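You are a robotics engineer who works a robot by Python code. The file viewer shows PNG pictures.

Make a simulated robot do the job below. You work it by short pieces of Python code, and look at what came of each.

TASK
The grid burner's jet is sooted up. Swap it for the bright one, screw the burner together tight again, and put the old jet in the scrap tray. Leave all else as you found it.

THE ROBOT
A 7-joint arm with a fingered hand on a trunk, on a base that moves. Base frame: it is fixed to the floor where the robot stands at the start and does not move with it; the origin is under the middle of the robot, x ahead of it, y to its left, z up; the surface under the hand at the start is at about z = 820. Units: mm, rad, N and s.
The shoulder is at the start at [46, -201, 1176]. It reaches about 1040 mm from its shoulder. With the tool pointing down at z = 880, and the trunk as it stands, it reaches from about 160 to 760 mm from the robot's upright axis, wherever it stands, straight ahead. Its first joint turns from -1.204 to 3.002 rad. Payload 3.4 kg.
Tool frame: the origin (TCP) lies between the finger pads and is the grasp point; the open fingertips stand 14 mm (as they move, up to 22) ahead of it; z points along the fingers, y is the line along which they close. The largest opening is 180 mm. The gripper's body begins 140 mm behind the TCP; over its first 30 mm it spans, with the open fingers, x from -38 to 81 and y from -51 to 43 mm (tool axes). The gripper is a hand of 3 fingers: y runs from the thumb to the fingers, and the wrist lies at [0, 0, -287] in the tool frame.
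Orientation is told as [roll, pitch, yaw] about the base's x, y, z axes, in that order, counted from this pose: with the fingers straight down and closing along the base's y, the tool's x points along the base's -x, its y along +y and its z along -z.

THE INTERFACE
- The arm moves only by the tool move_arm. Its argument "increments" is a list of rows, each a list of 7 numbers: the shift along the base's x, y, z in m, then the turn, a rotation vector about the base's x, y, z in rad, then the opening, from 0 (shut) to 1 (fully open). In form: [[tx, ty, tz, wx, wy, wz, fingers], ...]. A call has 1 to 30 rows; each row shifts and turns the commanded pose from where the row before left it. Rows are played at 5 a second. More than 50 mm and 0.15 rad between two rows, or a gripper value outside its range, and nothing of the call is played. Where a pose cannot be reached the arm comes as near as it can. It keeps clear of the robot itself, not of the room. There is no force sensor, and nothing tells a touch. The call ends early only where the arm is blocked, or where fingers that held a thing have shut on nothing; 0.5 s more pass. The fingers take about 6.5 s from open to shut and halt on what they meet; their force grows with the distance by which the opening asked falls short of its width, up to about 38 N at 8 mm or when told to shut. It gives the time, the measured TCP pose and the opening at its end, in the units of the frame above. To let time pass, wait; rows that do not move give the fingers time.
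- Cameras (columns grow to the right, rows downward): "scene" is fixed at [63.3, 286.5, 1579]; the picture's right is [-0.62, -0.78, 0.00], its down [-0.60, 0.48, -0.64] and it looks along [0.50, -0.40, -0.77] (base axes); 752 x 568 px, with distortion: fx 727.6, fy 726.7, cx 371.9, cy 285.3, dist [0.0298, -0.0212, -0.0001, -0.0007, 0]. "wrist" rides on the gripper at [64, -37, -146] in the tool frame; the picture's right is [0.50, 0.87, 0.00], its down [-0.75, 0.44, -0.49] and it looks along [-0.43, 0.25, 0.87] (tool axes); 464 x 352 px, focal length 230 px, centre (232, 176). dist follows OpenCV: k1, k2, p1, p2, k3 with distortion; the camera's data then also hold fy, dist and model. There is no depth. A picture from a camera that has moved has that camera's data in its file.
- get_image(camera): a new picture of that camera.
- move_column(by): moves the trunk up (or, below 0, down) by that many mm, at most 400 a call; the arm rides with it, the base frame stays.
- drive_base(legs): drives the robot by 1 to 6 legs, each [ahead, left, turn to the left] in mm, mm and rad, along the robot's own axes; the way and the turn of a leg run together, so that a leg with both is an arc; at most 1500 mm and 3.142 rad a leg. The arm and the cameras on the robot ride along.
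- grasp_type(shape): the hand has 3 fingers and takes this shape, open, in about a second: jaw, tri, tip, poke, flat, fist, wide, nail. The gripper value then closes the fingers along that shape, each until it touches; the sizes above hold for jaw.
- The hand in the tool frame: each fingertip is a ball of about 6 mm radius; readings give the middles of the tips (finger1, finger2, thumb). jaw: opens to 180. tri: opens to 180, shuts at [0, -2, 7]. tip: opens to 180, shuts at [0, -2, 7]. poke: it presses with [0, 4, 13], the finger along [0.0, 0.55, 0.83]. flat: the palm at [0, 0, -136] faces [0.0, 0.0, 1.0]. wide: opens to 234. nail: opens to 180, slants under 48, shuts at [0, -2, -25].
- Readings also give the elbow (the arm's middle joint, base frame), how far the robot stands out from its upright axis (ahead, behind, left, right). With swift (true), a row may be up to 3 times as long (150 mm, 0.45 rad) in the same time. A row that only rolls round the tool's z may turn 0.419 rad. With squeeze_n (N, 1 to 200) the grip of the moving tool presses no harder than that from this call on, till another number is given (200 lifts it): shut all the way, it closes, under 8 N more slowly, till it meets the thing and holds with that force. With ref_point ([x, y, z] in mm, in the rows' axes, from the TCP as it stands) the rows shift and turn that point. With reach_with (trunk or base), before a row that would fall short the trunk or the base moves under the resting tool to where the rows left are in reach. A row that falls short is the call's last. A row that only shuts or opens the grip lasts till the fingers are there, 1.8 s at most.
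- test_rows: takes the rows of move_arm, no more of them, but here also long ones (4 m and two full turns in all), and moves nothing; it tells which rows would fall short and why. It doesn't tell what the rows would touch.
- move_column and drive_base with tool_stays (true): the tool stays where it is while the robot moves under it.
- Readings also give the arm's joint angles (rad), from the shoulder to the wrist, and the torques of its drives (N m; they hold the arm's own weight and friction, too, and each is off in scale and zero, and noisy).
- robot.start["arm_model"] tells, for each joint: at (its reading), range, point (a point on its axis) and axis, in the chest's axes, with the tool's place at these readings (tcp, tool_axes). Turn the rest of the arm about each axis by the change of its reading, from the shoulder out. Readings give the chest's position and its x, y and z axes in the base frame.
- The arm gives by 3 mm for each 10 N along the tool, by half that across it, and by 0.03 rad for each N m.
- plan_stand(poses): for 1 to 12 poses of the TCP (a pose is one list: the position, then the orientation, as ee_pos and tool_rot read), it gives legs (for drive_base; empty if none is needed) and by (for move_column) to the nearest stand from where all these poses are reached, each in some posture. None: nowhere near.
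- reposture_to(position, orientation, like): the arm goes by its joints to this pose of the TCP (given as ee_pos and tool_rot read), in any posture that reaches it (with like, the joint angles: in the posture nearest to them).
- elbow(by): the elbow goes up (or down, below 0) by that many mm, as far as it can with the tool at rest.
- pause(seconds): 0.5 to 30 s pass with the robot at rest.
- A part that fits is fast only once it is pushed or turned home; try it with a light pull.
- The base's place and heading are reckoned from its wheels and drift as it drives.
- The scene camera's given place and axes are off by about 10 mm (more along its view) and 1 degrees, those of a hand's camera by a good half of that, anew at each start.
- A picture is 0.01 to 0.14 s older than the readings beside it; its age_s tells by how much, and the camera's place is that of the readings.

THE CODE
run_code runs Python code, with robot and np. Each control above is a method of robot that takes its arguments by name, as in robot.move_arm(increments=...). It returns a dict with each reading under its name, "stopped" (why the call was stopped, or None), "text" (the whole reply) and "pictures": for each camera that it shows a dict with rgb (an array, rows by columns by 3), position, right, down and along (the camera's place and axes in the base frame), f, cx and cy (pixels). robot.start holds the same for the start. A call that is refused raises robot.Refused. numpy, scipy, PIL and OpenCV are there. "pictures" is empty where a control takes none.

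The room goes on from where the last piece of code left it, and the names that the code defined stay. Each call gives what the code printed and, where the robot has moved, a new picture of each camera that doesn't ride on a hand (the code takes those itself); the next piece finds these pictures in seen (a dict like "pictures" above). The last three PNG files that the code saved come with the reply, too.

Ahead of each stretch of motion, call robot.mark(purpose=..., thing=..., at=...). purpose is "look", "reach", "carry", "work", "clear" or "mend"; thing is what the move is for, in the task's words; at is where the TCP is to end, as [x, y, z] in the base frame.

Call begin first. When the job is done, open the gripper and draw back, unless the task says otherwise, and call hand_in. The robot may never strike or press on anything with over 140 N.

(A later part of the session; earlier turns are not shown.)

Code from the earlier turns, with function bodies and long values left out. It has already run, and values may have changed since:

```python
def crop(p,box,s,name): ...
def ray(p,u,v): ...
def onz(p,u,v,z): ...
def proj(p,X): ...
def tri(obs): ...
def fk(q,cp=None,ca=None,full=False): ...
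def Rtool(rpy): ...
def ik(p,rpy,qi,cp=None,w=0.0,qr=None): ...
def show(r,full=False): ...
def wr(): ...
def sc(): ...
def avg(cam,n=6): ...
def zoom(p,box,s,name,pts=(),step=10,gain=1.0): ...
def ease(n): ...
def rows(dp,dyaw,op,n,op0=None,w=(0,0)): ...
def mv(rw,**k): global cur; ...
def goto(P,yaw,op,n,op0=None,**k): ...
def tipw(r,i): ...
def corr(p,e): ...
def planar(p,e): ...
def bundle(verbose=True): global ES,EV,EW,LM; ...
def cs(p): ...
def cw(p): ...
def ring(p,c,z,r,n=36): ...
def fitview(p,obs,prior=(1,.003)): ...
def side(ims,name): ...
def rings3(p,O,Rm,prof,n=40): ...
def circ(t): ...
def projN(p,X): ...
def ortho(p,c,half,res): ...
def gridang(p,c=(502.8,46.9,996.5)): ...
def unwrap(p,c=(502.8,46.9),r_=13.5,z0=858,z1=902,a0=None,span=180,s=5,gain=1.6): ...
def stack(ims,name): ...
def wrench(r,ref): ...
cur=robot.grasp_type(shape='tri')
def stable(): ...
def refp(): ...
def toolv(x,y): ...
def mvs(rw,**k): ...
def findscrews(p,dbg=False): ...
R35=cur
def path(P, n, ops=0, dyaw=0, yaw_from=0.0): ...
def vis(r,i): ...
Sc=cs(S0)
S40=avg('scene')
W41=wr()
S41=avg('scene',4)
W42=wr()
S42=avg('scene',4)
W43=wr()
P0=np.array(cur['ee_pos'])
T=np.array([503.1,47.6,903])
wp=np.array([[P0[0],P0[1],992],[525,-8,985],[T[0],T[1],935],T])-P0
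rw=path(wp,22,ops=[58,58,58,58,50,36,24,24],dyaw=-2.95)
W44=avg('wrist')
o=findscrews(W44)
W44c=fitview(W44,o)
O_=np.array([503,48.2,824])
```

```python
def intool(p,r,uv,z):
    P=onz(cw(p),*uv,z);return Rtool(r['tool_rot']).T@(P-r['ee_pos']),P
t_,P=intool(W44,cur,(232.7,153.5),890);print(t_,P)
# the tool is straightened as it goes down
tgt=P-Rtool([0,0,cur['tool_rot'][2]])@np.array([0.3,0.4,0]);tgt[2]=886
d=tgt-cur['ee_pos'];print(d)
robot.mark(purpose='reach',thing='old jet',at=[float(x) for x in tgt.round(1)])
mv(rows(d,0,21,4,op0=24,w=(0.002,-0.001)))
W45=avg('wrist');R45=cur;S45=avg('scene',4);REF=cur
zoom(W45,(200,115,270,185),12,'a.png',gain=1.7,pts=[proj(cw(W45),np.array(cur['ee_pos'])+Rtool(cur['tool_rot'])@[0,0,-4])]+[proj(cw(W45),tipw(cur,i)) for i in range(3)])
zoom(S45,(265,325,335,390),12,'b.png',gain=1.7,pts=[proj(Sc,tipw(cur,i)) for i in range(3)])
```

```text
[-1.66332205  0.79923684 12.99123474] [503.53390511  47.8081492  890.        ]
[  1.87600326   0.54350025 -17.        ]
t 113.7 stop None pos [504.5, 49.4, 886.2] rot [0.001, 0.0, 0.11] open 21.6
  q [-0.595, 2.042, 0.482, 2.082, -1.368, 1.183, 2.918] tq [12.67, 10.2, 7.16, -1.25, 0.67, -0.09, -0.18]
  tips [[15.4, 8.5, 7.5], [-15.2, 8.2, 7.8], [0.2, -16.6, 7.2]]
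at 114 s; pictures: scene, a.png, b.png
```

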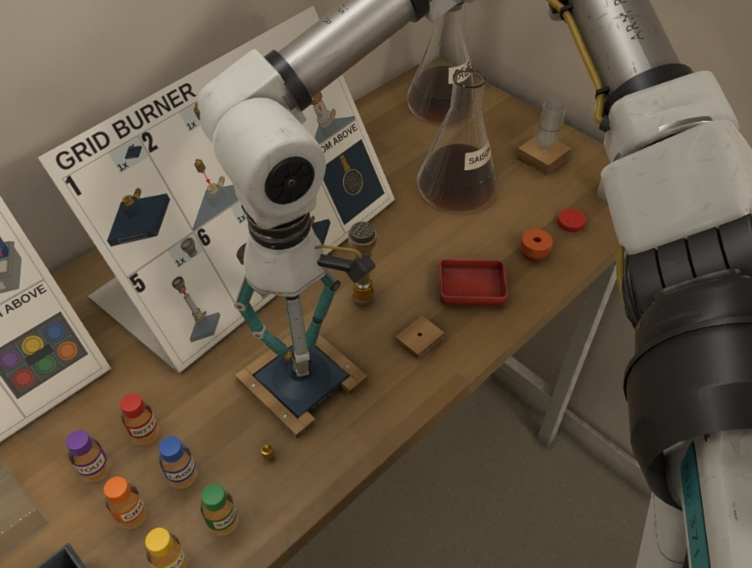

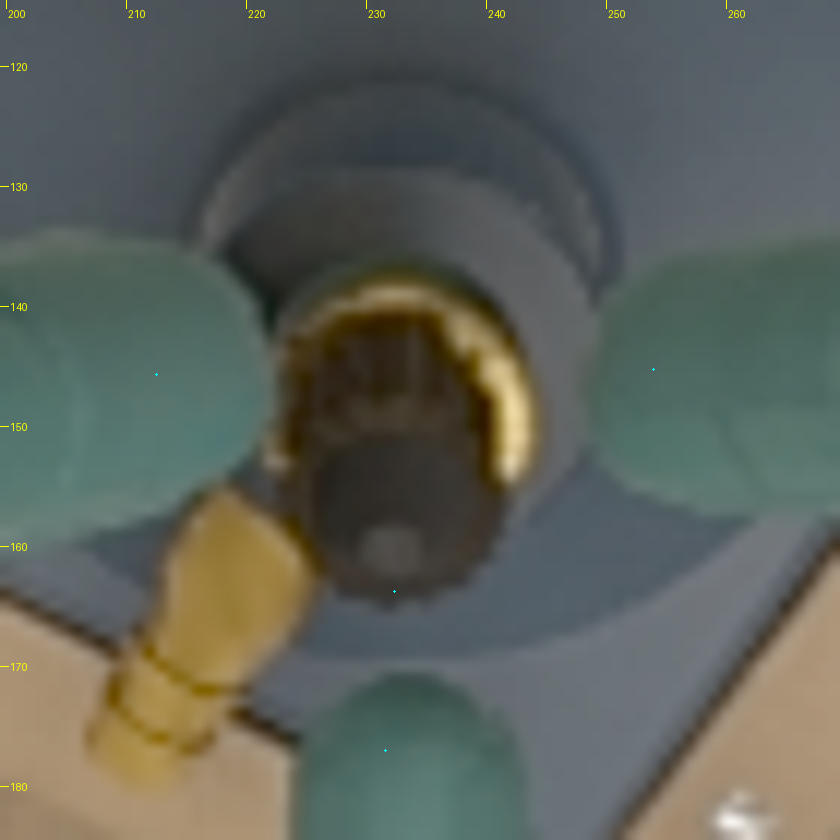

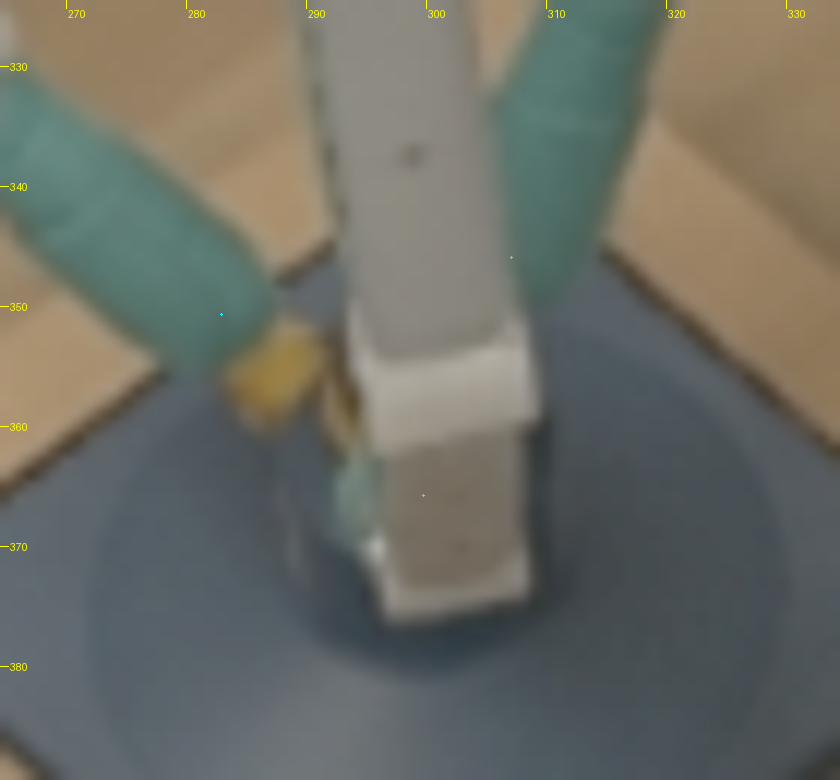

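```python
mv([[-0.0003,-0.0015,0,0,0,0,21/180],[0,0,0,0,0,0,0.0]],squeeze_n=8)
W46=avg('wrist',3);R46=cur
robot.mark(purpose='work',thing='old jet',at=[503.3,48,887])
if stable():
    mv(rows([0,0,1.0],0.5,0,4),ref_point=toolv(0.3,0.2));stable()
W47=avg('wrist',3);R47=cur;S47=avg('scene',3)
side([zoom(W46,(200,115,270,185),11,None,gain=2),zoom(W47,(200,115,270,185),11,None,gain=2)],'a.png')
zoom(S47,(265,325,335,390),12,'b.png',gain=1.7,pts=[proj(Sc,tipw(cur,i)) for i in range(3)])
```

```text
t 115.0 stop None pos [503.8, 47.1, 886.0] rot [0.001, 0.0, 0.11] open 10.4
  q [-0.588, 2.033, 0.476, 2.086, -1.374, 1.187, 2.916] tq [12.79, 10.09, 7.54, -0.96, 0.91, -0.09, -0.2]
  tips [[9.7, 6.7, 7.5], [-8.8, 5.5, 5.9], [-0.6, -11.1, 6.8]]
   circ [ 0.8 -0.1] 11.1 [ 37. 150. -97.] gaps [134. 113. 113.] wrench [-0.68 -0.08  1.04  0.05  0.01  0.02]
t 116.4 stop None pos [503.9, 47.4, 886.4] rot [-0.004, 0.002, 0.612] open 9.4
  q [-0.607, 2.026, 0.506, 2.082, -1.379, 1.206, 2.419] tq [14.14, 10.0, 8.25, -1.22, 0.81, -0.06, -0.25]
  tips [[8.8, 6.5, 7.2], [-9.8, 2.5, 7.2], [-0.3, -10.3, 7.0]]
   circ [0.4 0.2] 10.5 [ 37. 167. -94.] gaps [131. 130.  99.] wrench [-0.07 -0.95  3.69  0.24 -0.04  0.07]
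at 116 s; pictures: scene, a.png, b.png
```

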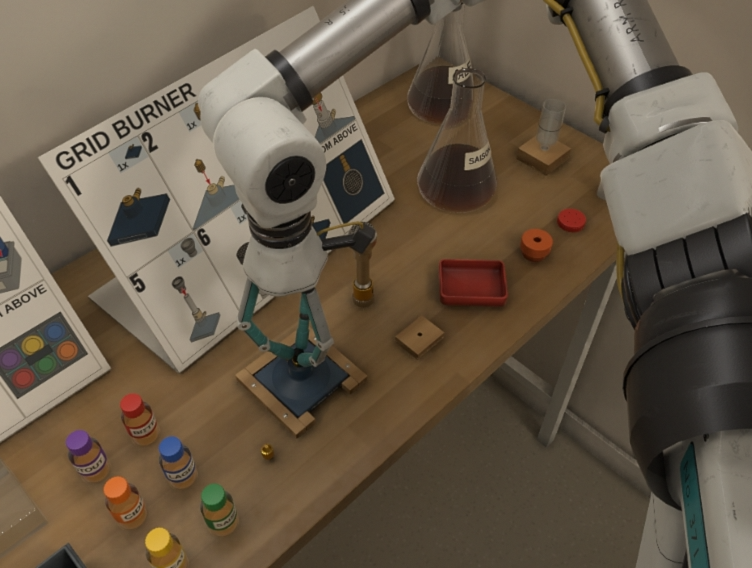

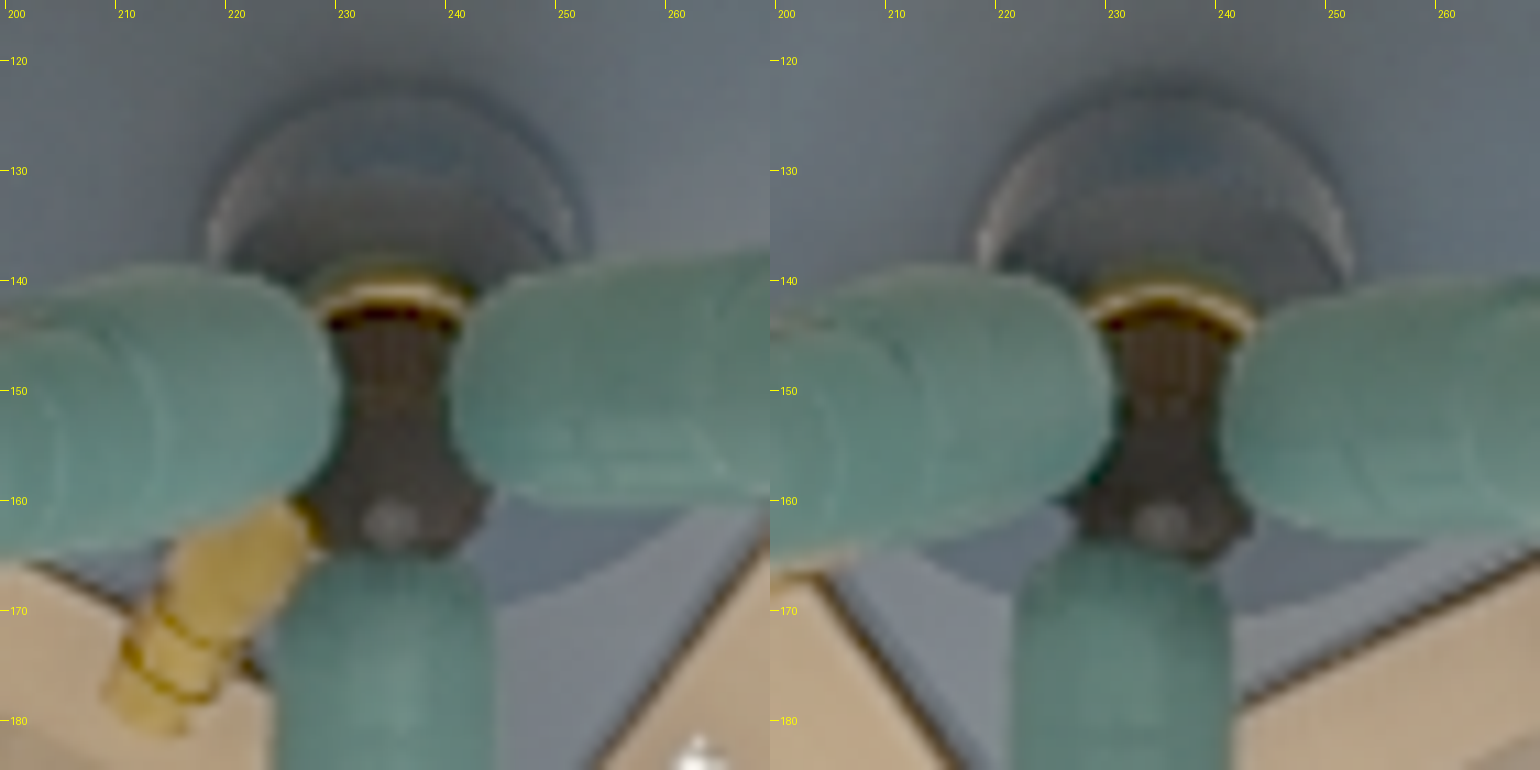

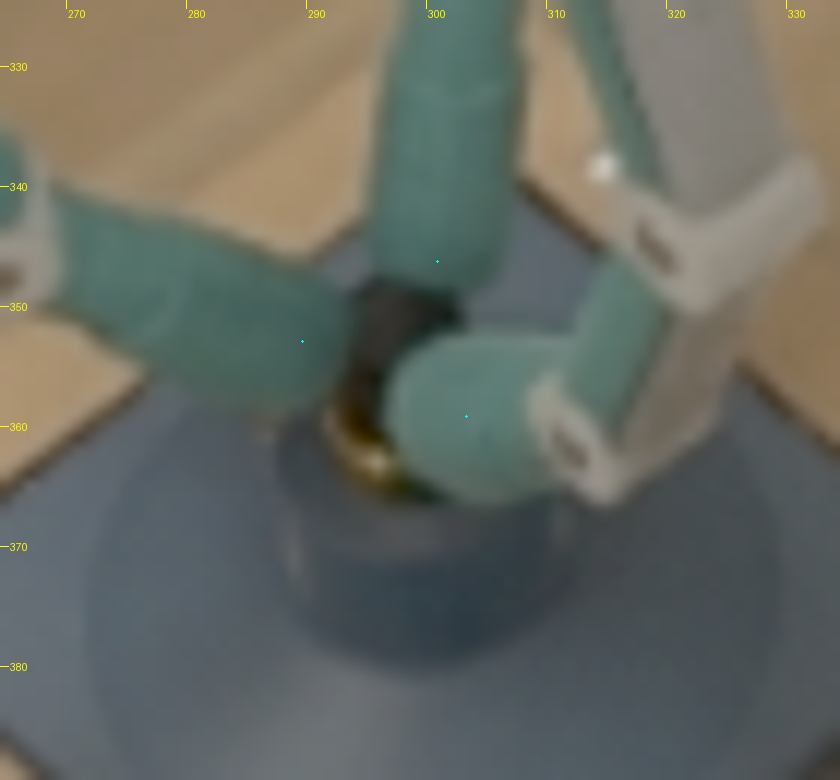

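```python
mv([[0,0,-0.0005,0,0,0,0.0]],squeeze_n=13)
if stable():
    mv(rows([0,0,0],0.45,0,4),ref_point=toolv(0.3,0.2));stable()
W48=avg('wrist',6);R48=cur
side([zoom(W47,(215,135,255,175),18,None,gain=2.3),zoom(W48,(215,135,255,175),18,None,gain=2.3)],'a.png')
```

```text
t 118.0 stop None pos [505.1, 47.5, 887.4] rot [-0.005, 0.002, 0.607] open 10.6
  q [-0.606, 2.025, 0.506, 2.086, -1.379, 1.208, 2.424] tq [13.81, 9.35, 7.83, -0.09, 1.16, 0.43, -0.24]
  tips [[9.1, 6.0, 7.6], [-9.3, 4.8, 6.9], [-0.2, -10.7, 5.7]]
   circ [ 0.3 -0. ] 10.7 [ 34. 153. -92.] gaps [126. 119. 115.] wrench [-2.07 -3.41  4.32  0.52 -0.14  0.06]
t 119.2 stop None pos [505.0, 50.6, 889.6] rot [0.003, -0.006, 1.066] open 6.5
  q [-0.621, 2.005, 0.539, 2.084, -1.388, 1.22, 1.969] tq [10.78, 8.66, 4.53, 0.95, 1.07, 2.04, -0.25]
  tips [[7.0, -10.0, 3.2], [8.9, 12.3, 1.9], [0.3, -3.5, 3.8]]
   circ [11.1  0.9] 11.6 [-110.  101. -158.] gaps [ 48. 211. 101.] wrench [-3.3  -8.87 -0.03  0.51 -0.02  0.07]
at 119 s; pictures: scene, a.png
```

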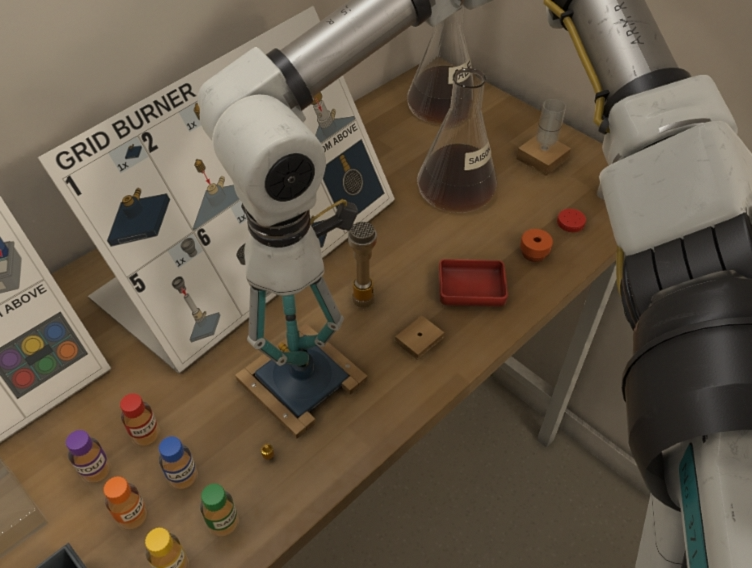

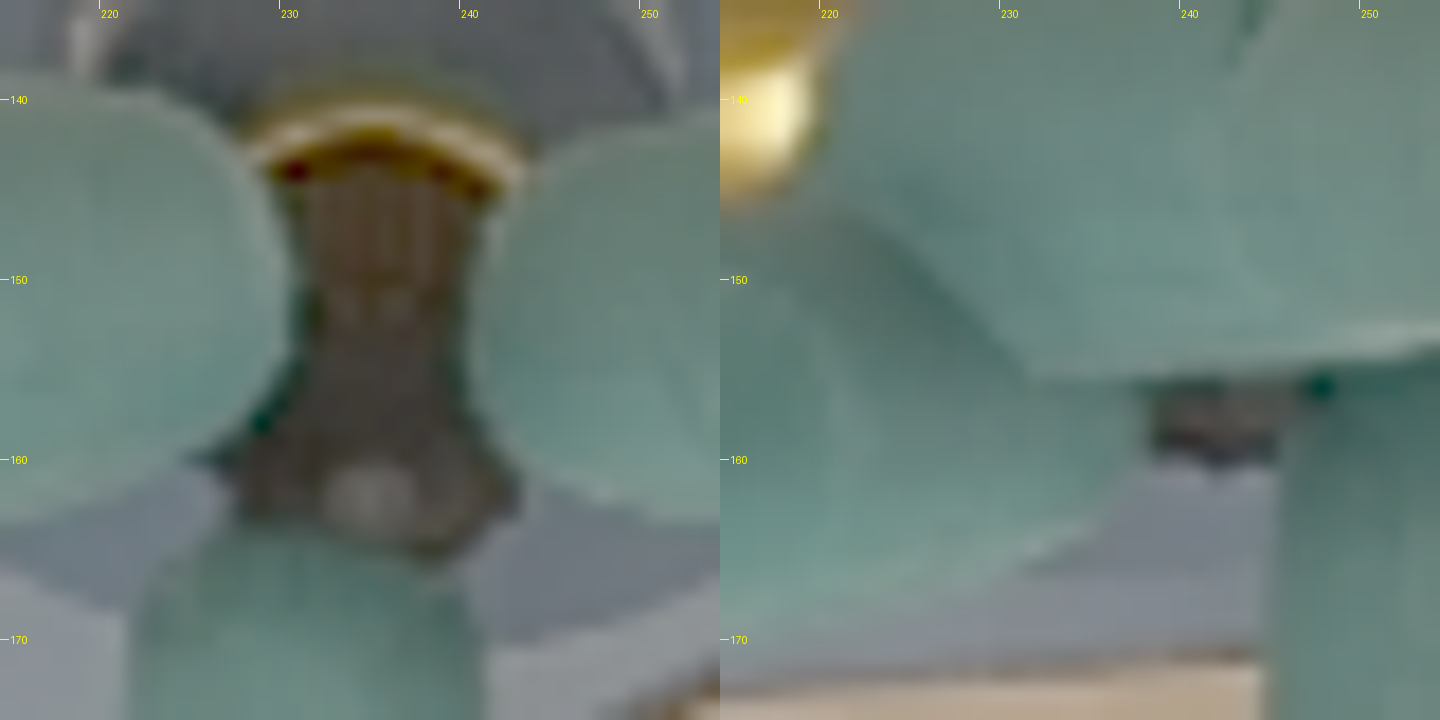

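```python
robot.mark(purpose='mend',thing='old jet',at=[503.5,47.5,886])
mv([[0,0,0,0,0,0,22/180]],squeeze_n=8)
W49=avg('wrist',8);R49=cur;S49=avg('scene',4)
side([zoom(W45,(210,130,255,175),16,None,gain=2.3),zoom(W49,(210,130,255,175),16,None,gain=2.3)],'a.png')
side([zoom(S40,(250,320,350,420),7,None,gain=1.6),zoom(S49,(250,320,350,420),7,None,gain=1.6)],'b.png')
```

```text
t 121.5 stop None pos [503.2, 48.1, 886.8] rot [0.0, -0.004, 1.062] open 23.1
  q [-0.627, 2.007, 0.536, 2.086, -1.391, 1.22, 1.972] tq [12.51, 9.83, 7.44, -1.06, 0.68, -0.09, -0.16]
  tips [[15.1, 9.2, 7.2], [-15.3, 8.4, 7.0], [0.2, -17.1, 6.9]]
at 121 s; pictures: scene, a.png, b.png
```

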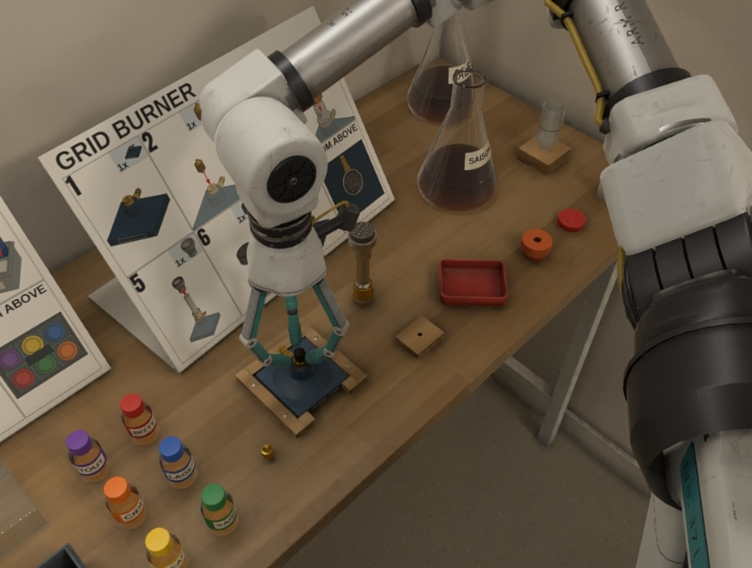

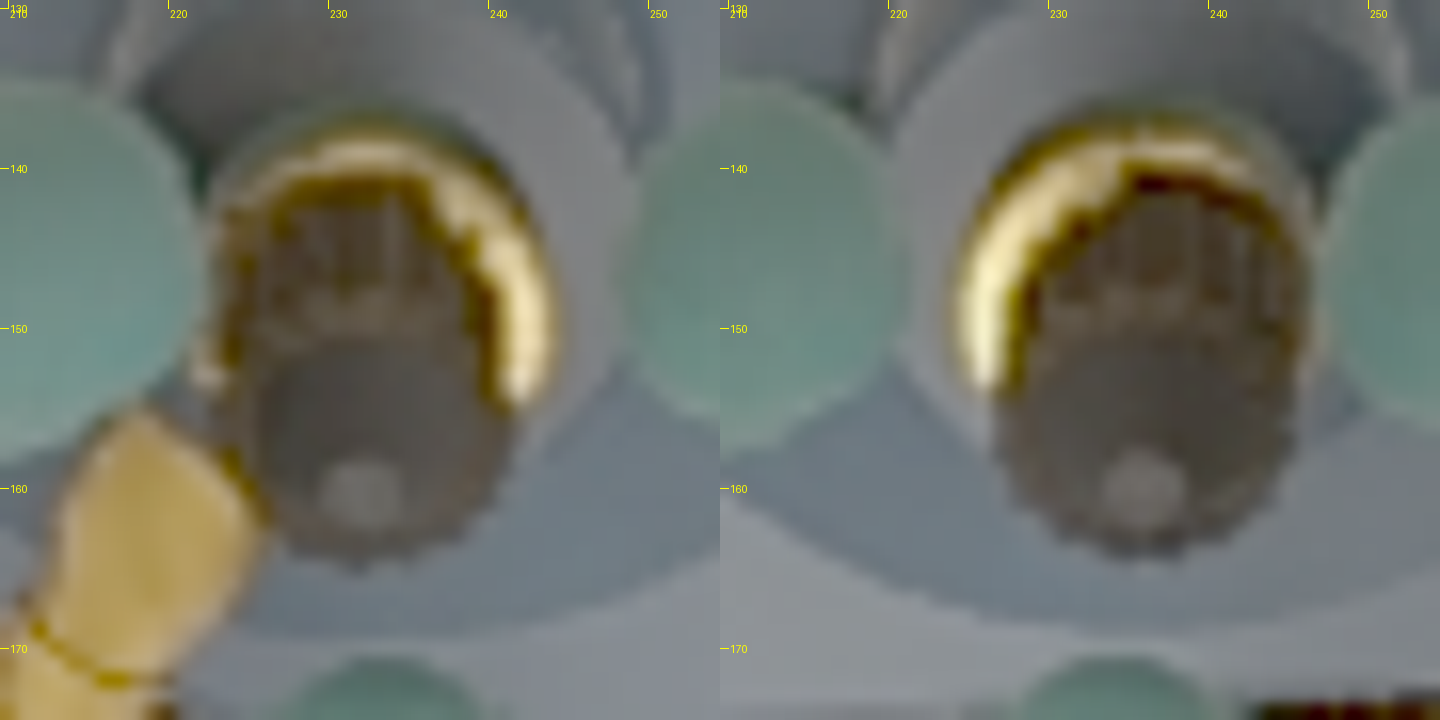

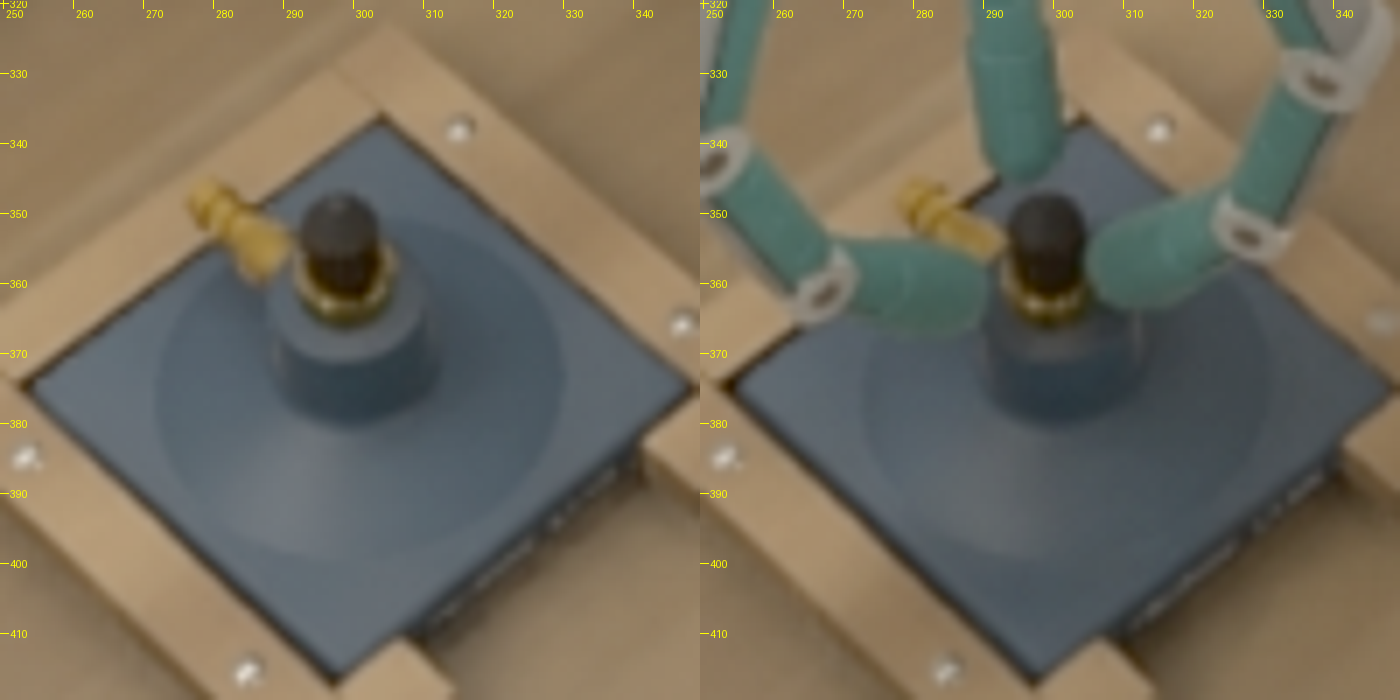

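```python
from scipy.ndimage import map_coordinates,gaussian_filter1d
def ribs(p,uvtip,ztip=890,Ns=(12,14,15,16,18,20),show_=True):
    c=cw(p);P=onz(c,*uvtip,ztip);g=np.log(p['rgb'].astype(float).mean(2)+10)
    ac=np.arctan2(c['position'][1]-P[1],c['position'][0]-P[0]);out={}
    for name,a0,a1,rz in (('far',110,250,[(r_,ztip-6) for r_ in(6.4,6.7,7.0)]),('side',-55,55,[(6.7,z) for z in np.arange(ztip-15,ztip-7,1.)]),('foot',-70,70,[(r_,ztip-18) for r_ in(6.6,6.9,7.2)])):
        A=ac+np.radians(np.arange(a0,a1));s=0
        for r_,z in rz:
            uv=projN(c,np.stack([P[0]+r_*np.cos(A),P[1]+r_*np.sin(A),0*A+z],-1));s=s+map_coordinates(g,[uv[:,1],uv[:,0]],order=3)/len(rz)
        s=(s-gaussian_filter1d(s,9))*np.hanning(len(s))
        out[name]={N:(round(float(abs((s*np.exp(1j*N*A)).sum())/len(s)*400),1),round(float(np.degrees(np.angle((s*np.exp(1j*N*A)).sum()))/N%(360/N)),1)) for N in Ns}
        if show_:print(name,out[name])
    return out
for p,uv in ((W44,(232.7,153.5)),(W45,(232,160.3)),(W46,(235.1,162)),(W47,(235.2,162)),(W49,(235.8,160))):
    ribs(p,uv);print()
```

```text
far {12: (0.3, 10.4), 14: (3.1, 20.5), 15: (5.7, 21.0), 16: (7.9, 21.3), 18: (8.8, 1.9), 20: (4.9, 4.4)}
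side {12: (4.6, 4.5), 14: (4.6, 9.8), 15: (3.9, 0.3), 16: (3.1, 15.0), 18: (3.1, 0.1), 20: (3.3, 4.2)}
foot {12: (10.4, 27.8), 14: (9.9, 25.4), 15: (9.3, 12.8), 16: (7.5, 1.9), 18: (2.0, 2.0), 20: (3.3, 0.1)}

far {12: (3.3, 18.8), 14: (5.4, 21.1), 15: (7.6, 22.2), 16: (9.3, 0.6), 18: (8.5, 4.7), 20: (3.5, 8.3)}
side {12: (8.8, 26.0), 14: (9.7, 1.0), 15: (8.9, 14.9), 16: (7.4, 4.4), 18: (4.4, 5.9), 20: (4.0, 6.2)}
foot {12: (11.3, 2.0), 14: (10.0, 2.7), 15: (8.9, 14.8), 16: (8.0, 2.8), 18: (5.5, 3.9), 20: (1.7, 6.9)}

far {12: (2.8, 21.4), 14: (0.4, 24.1), 15: (1.5, 15.6), 16: (3.2, 16.8), 18: (3.6, 18.5), 20: (0.8, 1.4)}
side {12: (2.8, 21.5), 14: (7.5, 24.5), 15: (6.9, 13.7), 16: (4.7, 4.5), 18: (2.2, 14.3), 20: (4.0, 0.5)}
foot {12: (11.3, 21.7), 14: (4.8, 9.2), 15: (11.9, 23.9), 16: (15.2, 13.7), 18: (9.2, 16.8), 20: (1.4, 6.6)}

far {12: (1.4, 15.5), 14: (3.1, 1.1), 15: (2.7, 4.0), 16: (2.4, 5.8), 18: (1.0, 9.6), 20: (1.8, 7.9)}
side {12: (6.8, 17.6), 14: (7.9, 24.9), 15: (5.4, 15.8), 16: (1.9, 8.3), 18: (4.2, 4.2), 20: (5.4, 11.0)}
foot {12: (9.3, 19.9), 14: (7.7, 6.8), 15: (8.1, 24.0), 16: (5.7, 16.0), 18: (3.3, 10.0), 20: (5.0, 15.9)}

far {12: (1.8, 5.9), 14: (7.4, 16.5), 15: (9.6, 21.3), 16: (10.3, 3.2), 18: (7.0, 13.5), 20: (3.4, 5.5)}
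side {12: (3.5, 13.1), 14: (4.0, 24.1), 15: (2.9, 16.0), 16: (1.4, 7.3), 18: (3.8, 10.9), 20: (5.3, 0.8)}
foot {12: (14.6, 15.7), 14: (11.7, 1.3), 15: (9.7, 19.6), 16: (7.8, 13.2), 18: (5.5, 2.2), 20: (4.7, 11.4)}
at 121 s; pictures: none, as the robot has not moved
```

```python
t_,P=intool(W49,cur,(235.8,160),890);print(t_,P)
tgt=P-Rtool([0,0,0.12])@np.array([0.5,1.0,0]);tgt[2]=883
d=tgt-cur['ee_pos'];print(d)
robot.mark(purpose='reach',thing='old jet',at=[float(x) for x in tgt.round(1)])
mvs(rows(d,-0.94,22,8))
W50=avg('wrist',12);R50=cur;REF=cur
zoom(W50,(200,120,270,190),12,'a.png',gain=2.0,pts=[proj(cw(W50),np.array(cur['ee_pos'])+Rtool(cur['tool_rot'])@[0,0,-7])]+[proj(cw(W50),tipw(cur,i)) for i in range(3)])
```

```text
[ 1.67394246 -0.28044273 -3.20672141] [502.62325613  46.4902919  890.        ]
[ 0.03937266 -2.54266063 -3.8       ]
t 123.5 stop None pos [504.7, 45.4, 883.7] rot [0.001, 0.003, 0.121] open 23.1
  q [-0.597, 2.021, 0.489, 2.086, -1.379, 1.197, 2.904] tq [12.84, 9.94, 7.44, -1.23, 0.81, -0.05, -0.18]
  tips [[15.1, 9.2, 7.2], [-15.3, 8.4, 7.0], [0.2, -17.1, 6.9]]
at 124 s; pictures: scene, a.png
```

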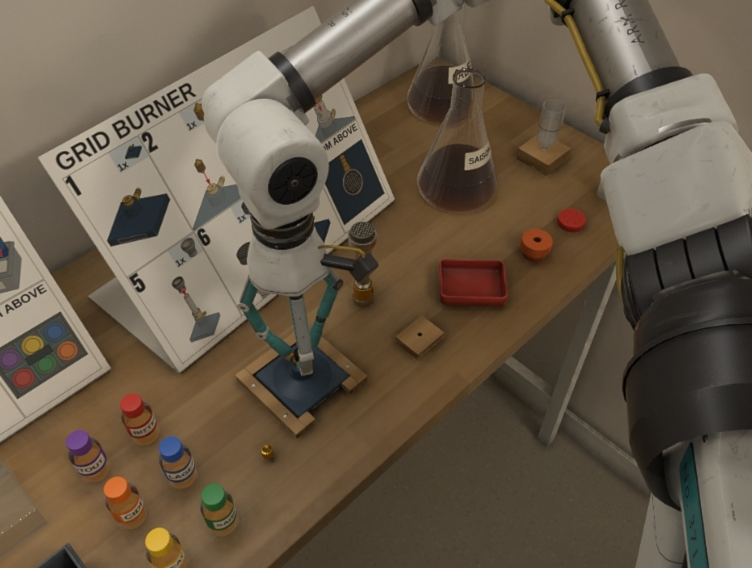

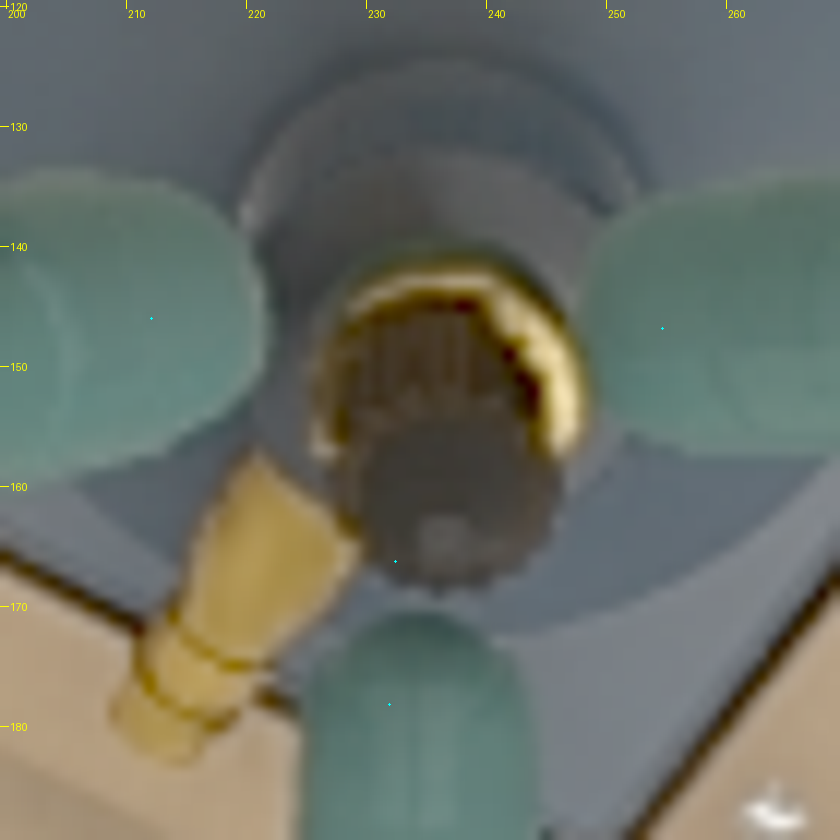

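```python
ribs(W45,(232,160.3),Ns=(14,15,16,17,18));ribs(W50,(236.3,164.7),Ns=(14,15,16,17,18))
v=toolv(1.0,0.9)
mv([[v[0]/1000,v[1]/1000,-0.0004,0,0,0,22/180],[0,0,0,0,0,0,0.0]],squeeze_n=10)
W51=avg('wrist',8);R51=cur
robot.mark(purpose='work',thing='old jet',at=[503.5,46.3,883])
if stable():
    mv(rows([0,0,0],0.2,0,2),ref_point=toolv(0.3,0.6));stable()
W52=avg('wrist',8);R52=cur;S52=avg('scene',3)
def dark(p,box,s,lo=15,hi=45):
    g=p['rgb'].astype(float).mean(2);sub=g[box[1]:box[3],box[0]:box[2]];lo=np.percentile(sub,2);hi=lo+18
    a=(np.clip((g-lo)/(hi-lo),0,1)*255).astype(np.uint8);return zoom(np.dstack([a]*3),box,s,None,step=5)
side([dark(p,(222,138,248,172),18) for p in (W50,W51,W52)],'a.png')
zoom(S52,(265,325,335,390),10,'b.png',gain=1.7,pts=[proj(Sc,tipw(cur,i)) for i in range(3)])
```

```text
far {14: (5.4, 21.1), 15: (7.6, 22.2), 16: (9.3, 0.6), 17: (9.7, 2.7), 18: (8.5, 4.7)}
side {14: (9.7, 1.0), 15: (8.9, 14.9), 16: (7.4, 4.4), 17: (5.7, 16.0), 18: (4.4, 5.9)}
foot {14: (10.0, 2.7), 15: (8.9, 14.8), 16: (8.0, 2.8), 17: (7.0, 13.8), 18: (5.5, 3.9)}
far {14: (8.3, 23.2), 15: (11.3, 0.5), 16: (12.8, 2.9), 17: (12.1, 4.8), 18: (9.3, 6.5)}
side {14: (1.7, 8.3), 15: (0.9, 22.5), 16: (0.3, 21.9), 17: (1.7, 13.3), 18: (3.2, 4.8)}
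foot {14: (8.6, 5.5), 15: (7.7, 18.1), 16: (6.0, 6.7), 17: (3.9, 17.9), 18: (1.6, 8.3)}
t 125.1 stop None pos [503.2, 45.1, 882.6] rot [0.001, 0.003, 0.121] open 9.1
  q [-0.599, 2.023, 0.487, 2.087, -1.379, 1.196, 2.908] tq [13.75, 9.68, 8.02, -0.98, 0.82, 0.06, -0.19]
  tips [[9.9, 5.1, 6.5], [-9.4, 4.9, 7.2], [-0.5, -9.8, 7.0]]
   circ [0.3 0.7] 10.6 [ 24. 157. -94.] gaps [118. 133. 109.] wrench [-0.36 -1.18  2.2   0.23 -0.16  0.01]
t 126.1 stop None pos [503.3, 44.9, 882.4] rot [-0.001, 0.002, 0.322] open 9.7
  q [-0.602, 2.021, 0.492, 2.089, -1.382, 1.199, 2.709] tq [12.7, 9.35, 6.68, -0.93, 0.83, 0.24, -0.25]
  tips [[9.0, 4.9, 6.1], [-9.4, 4.9, 7.2], [-0.5, -9.8, 7.0]]
   circ [-0.2  0.4] 10.2 [ 26. 154. -92.] gaps [118. 128. 114.] wrench [-0.17 -1.89 -0.51  0.26  0.11  0.07]
at 126 s; pictures: scene, a.png, b.png
```

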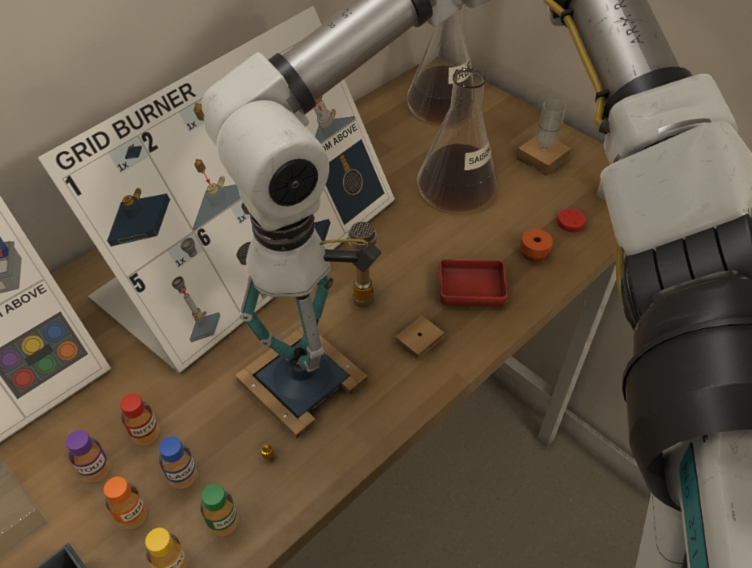

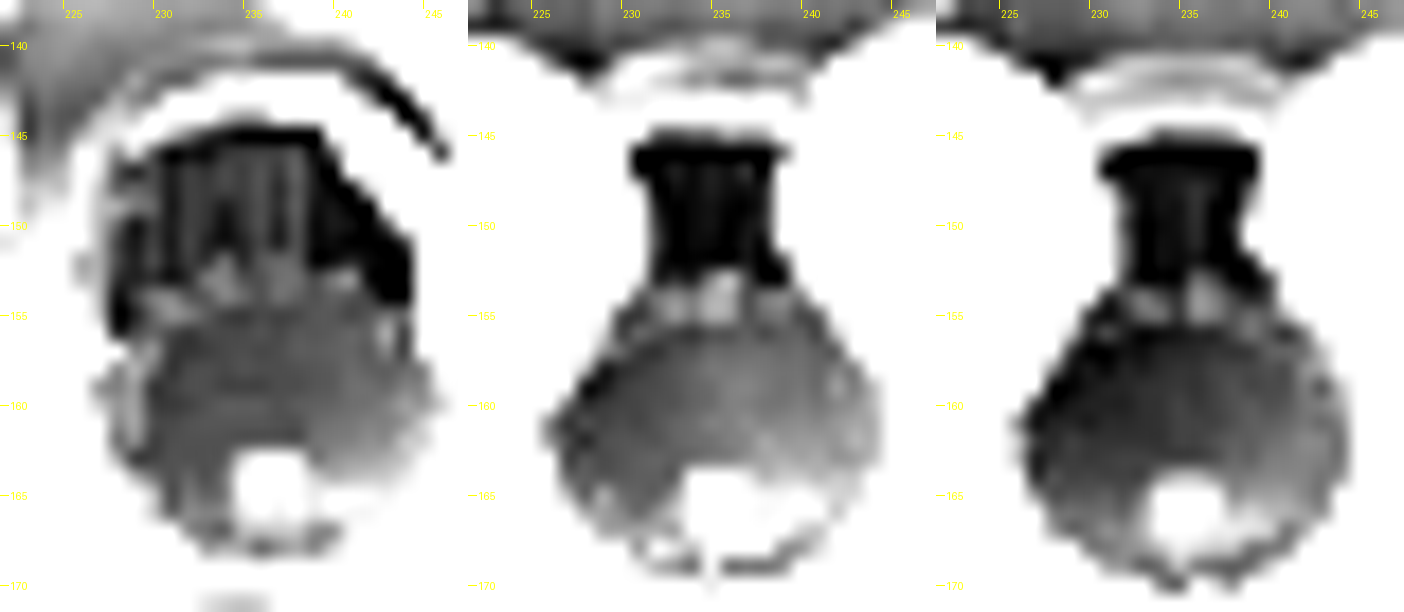

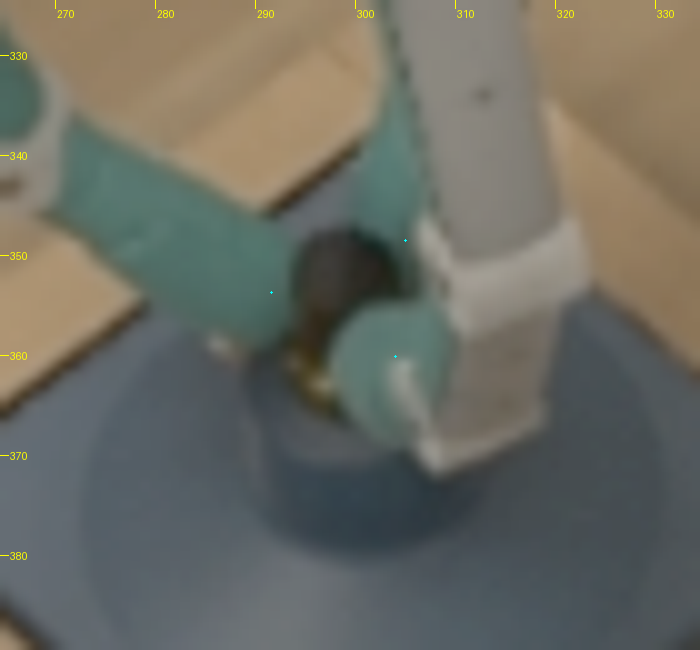

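```python
mv(rows([0,0.3,0.1],0.55,0,4),ref_point=toolv(0.3,0.6));stable()
W53=avg('wrist',8);R53=cur
side([dark(p,(222,138,248,172),18) for p in (W51,W52,W53)],'a.png')
side([dark(p,(222,138,248,172),18) for p in (W45,W46,W47)],'b.png')
```

```text
t 127.5 stop None pos [503.8, 46.5, 882.2] rot [0.002, -0.002, 0.875] open 9.6
  q [-0.635, 2.002, 0.538, 2.087, -1.4, 1.218, 2.162] tq [12.19, 9.96, 7.78, -0.26, 1.13, -0.13, -0.22]
  tips [[9.0, 4.9, 6.1], [-8.6, 4.6, 6.9], [-0.5, -9.8, 7.0]]
   circ [0.3 0.1] 9.9 [ 29. 153. -94.] gaps [123. 124. 113.] wrench [-1.94  0.54 -0.17 -0.03 -0.19  0.04]
at 128 s; pictures: scene, a.png, b.png
```

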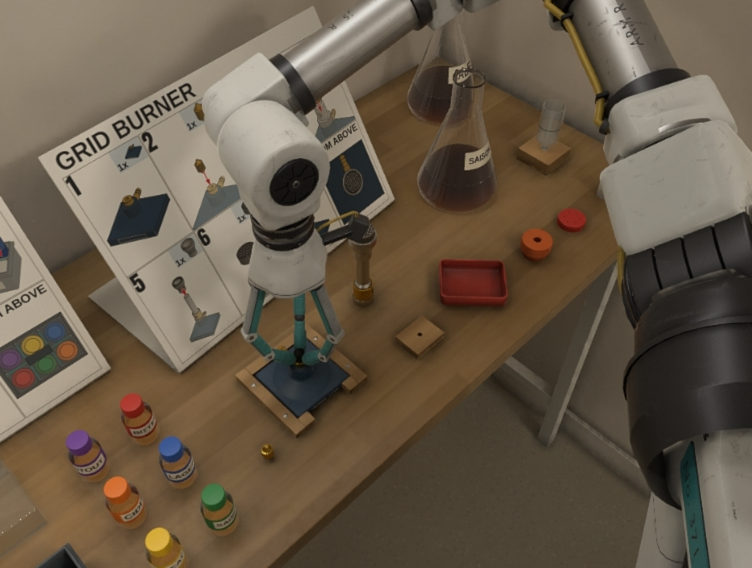

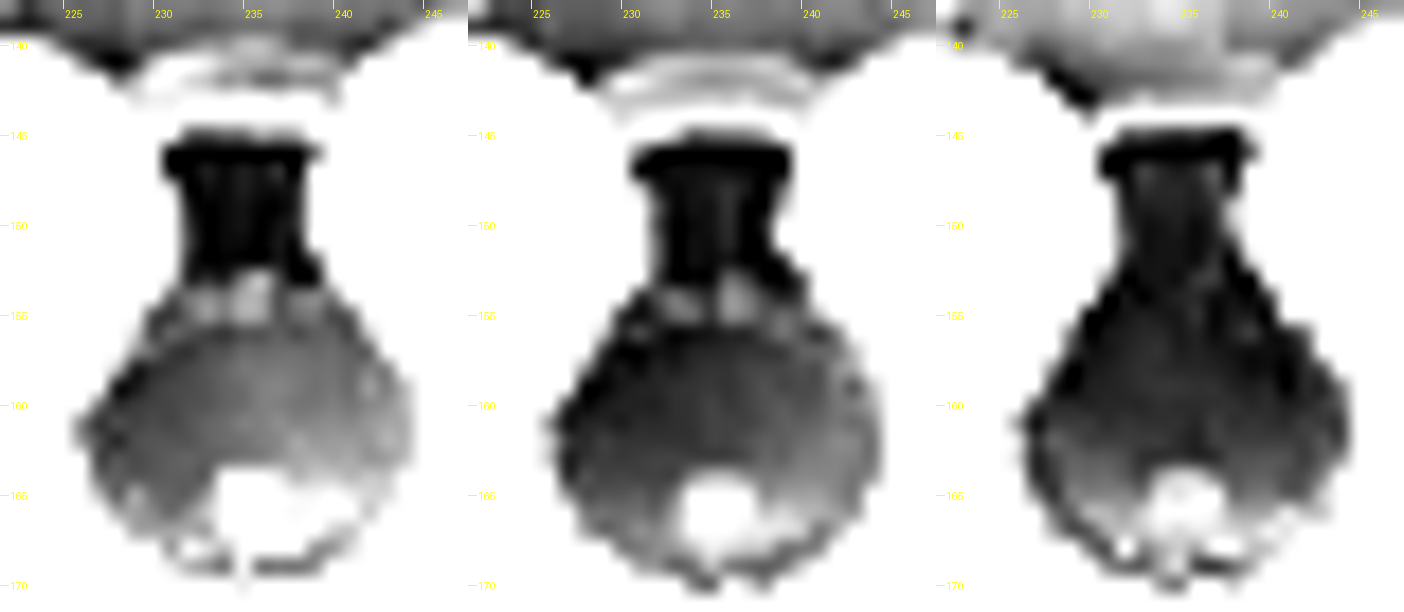

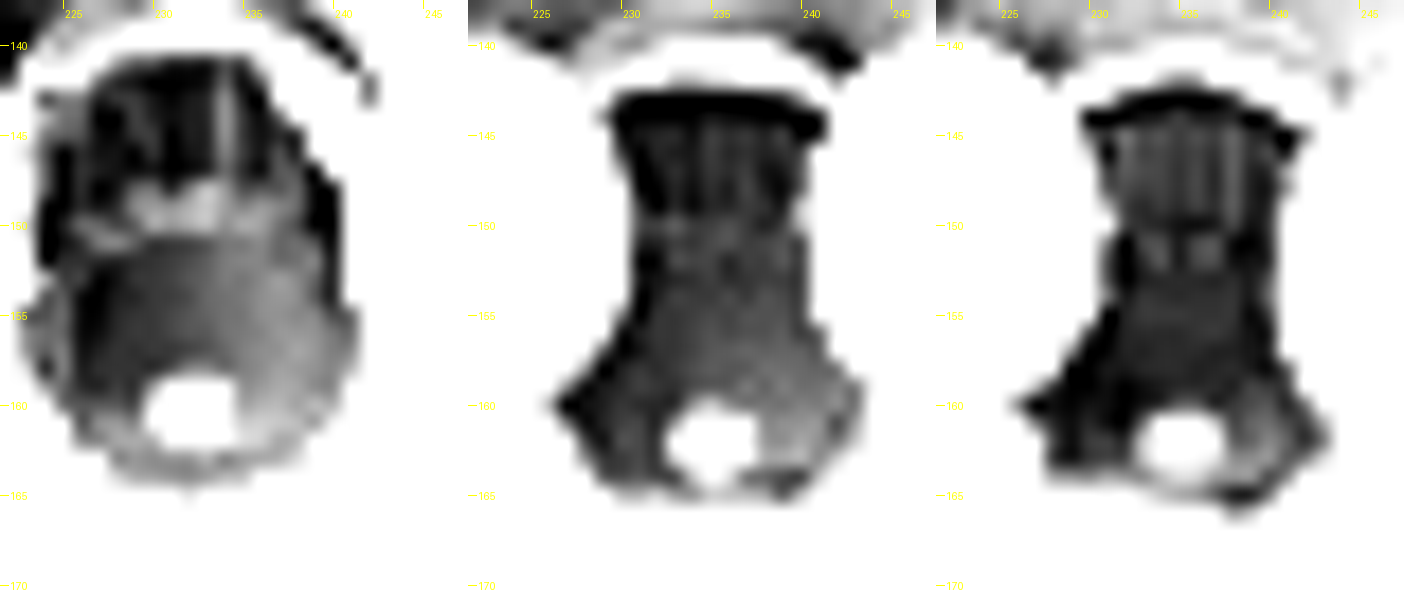

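```python
mvs(rows([0.2,0.3,1.8],5.0,0,19),ref_point=toolv(0.3,0.6),squeeze_n=8);stable();print(wrench(cur,R35))
W54=avg('wrist',8);R54=cur;S54=avg('scene',3)
side([dark(p,(222,138,248,172),18) for p in (W52,W53,W54)],'a.png')
side([zoom(W53,(200,115,270,185),9,None,gain=2),zoom(W54,(200,115,270,185),9,None,gain=2)],'b.png')
side([zoom(S40,(250,320,350,420),7,None,gain=1.6),zoom(S54,(250,320,350,420),7,None,gain=1.6)],'c.png')
```

```text
t 131.9 stop None pos [503.2, 47.0, 882.7] rot [-0.005, 0.001, -0.413] open 8.5
  q [-0.785, 1.934, 0.738, 2.086, -1.45, 1.321, -2.815] tq [13.03, 7.82, 8.64, -0.69, 1.03, 0.2, -0.22]
  tips [[9.9, 6.5, 7.0], [-9.0, 5.8, 8.2], [-0.4, -9.4, 7.3]]
   circ [0.6 1.2] 10.7 [ 30. 155. -96.] gaps [126. 125. 109.] wrench [-0.36 -4.34  3.3   1.01  0.05  0.04]
[-0.89 -3.46  2.82  0.8  -0.1   0.02]
at 132 s; pictures: scene, a.png, b.png, c.png
```

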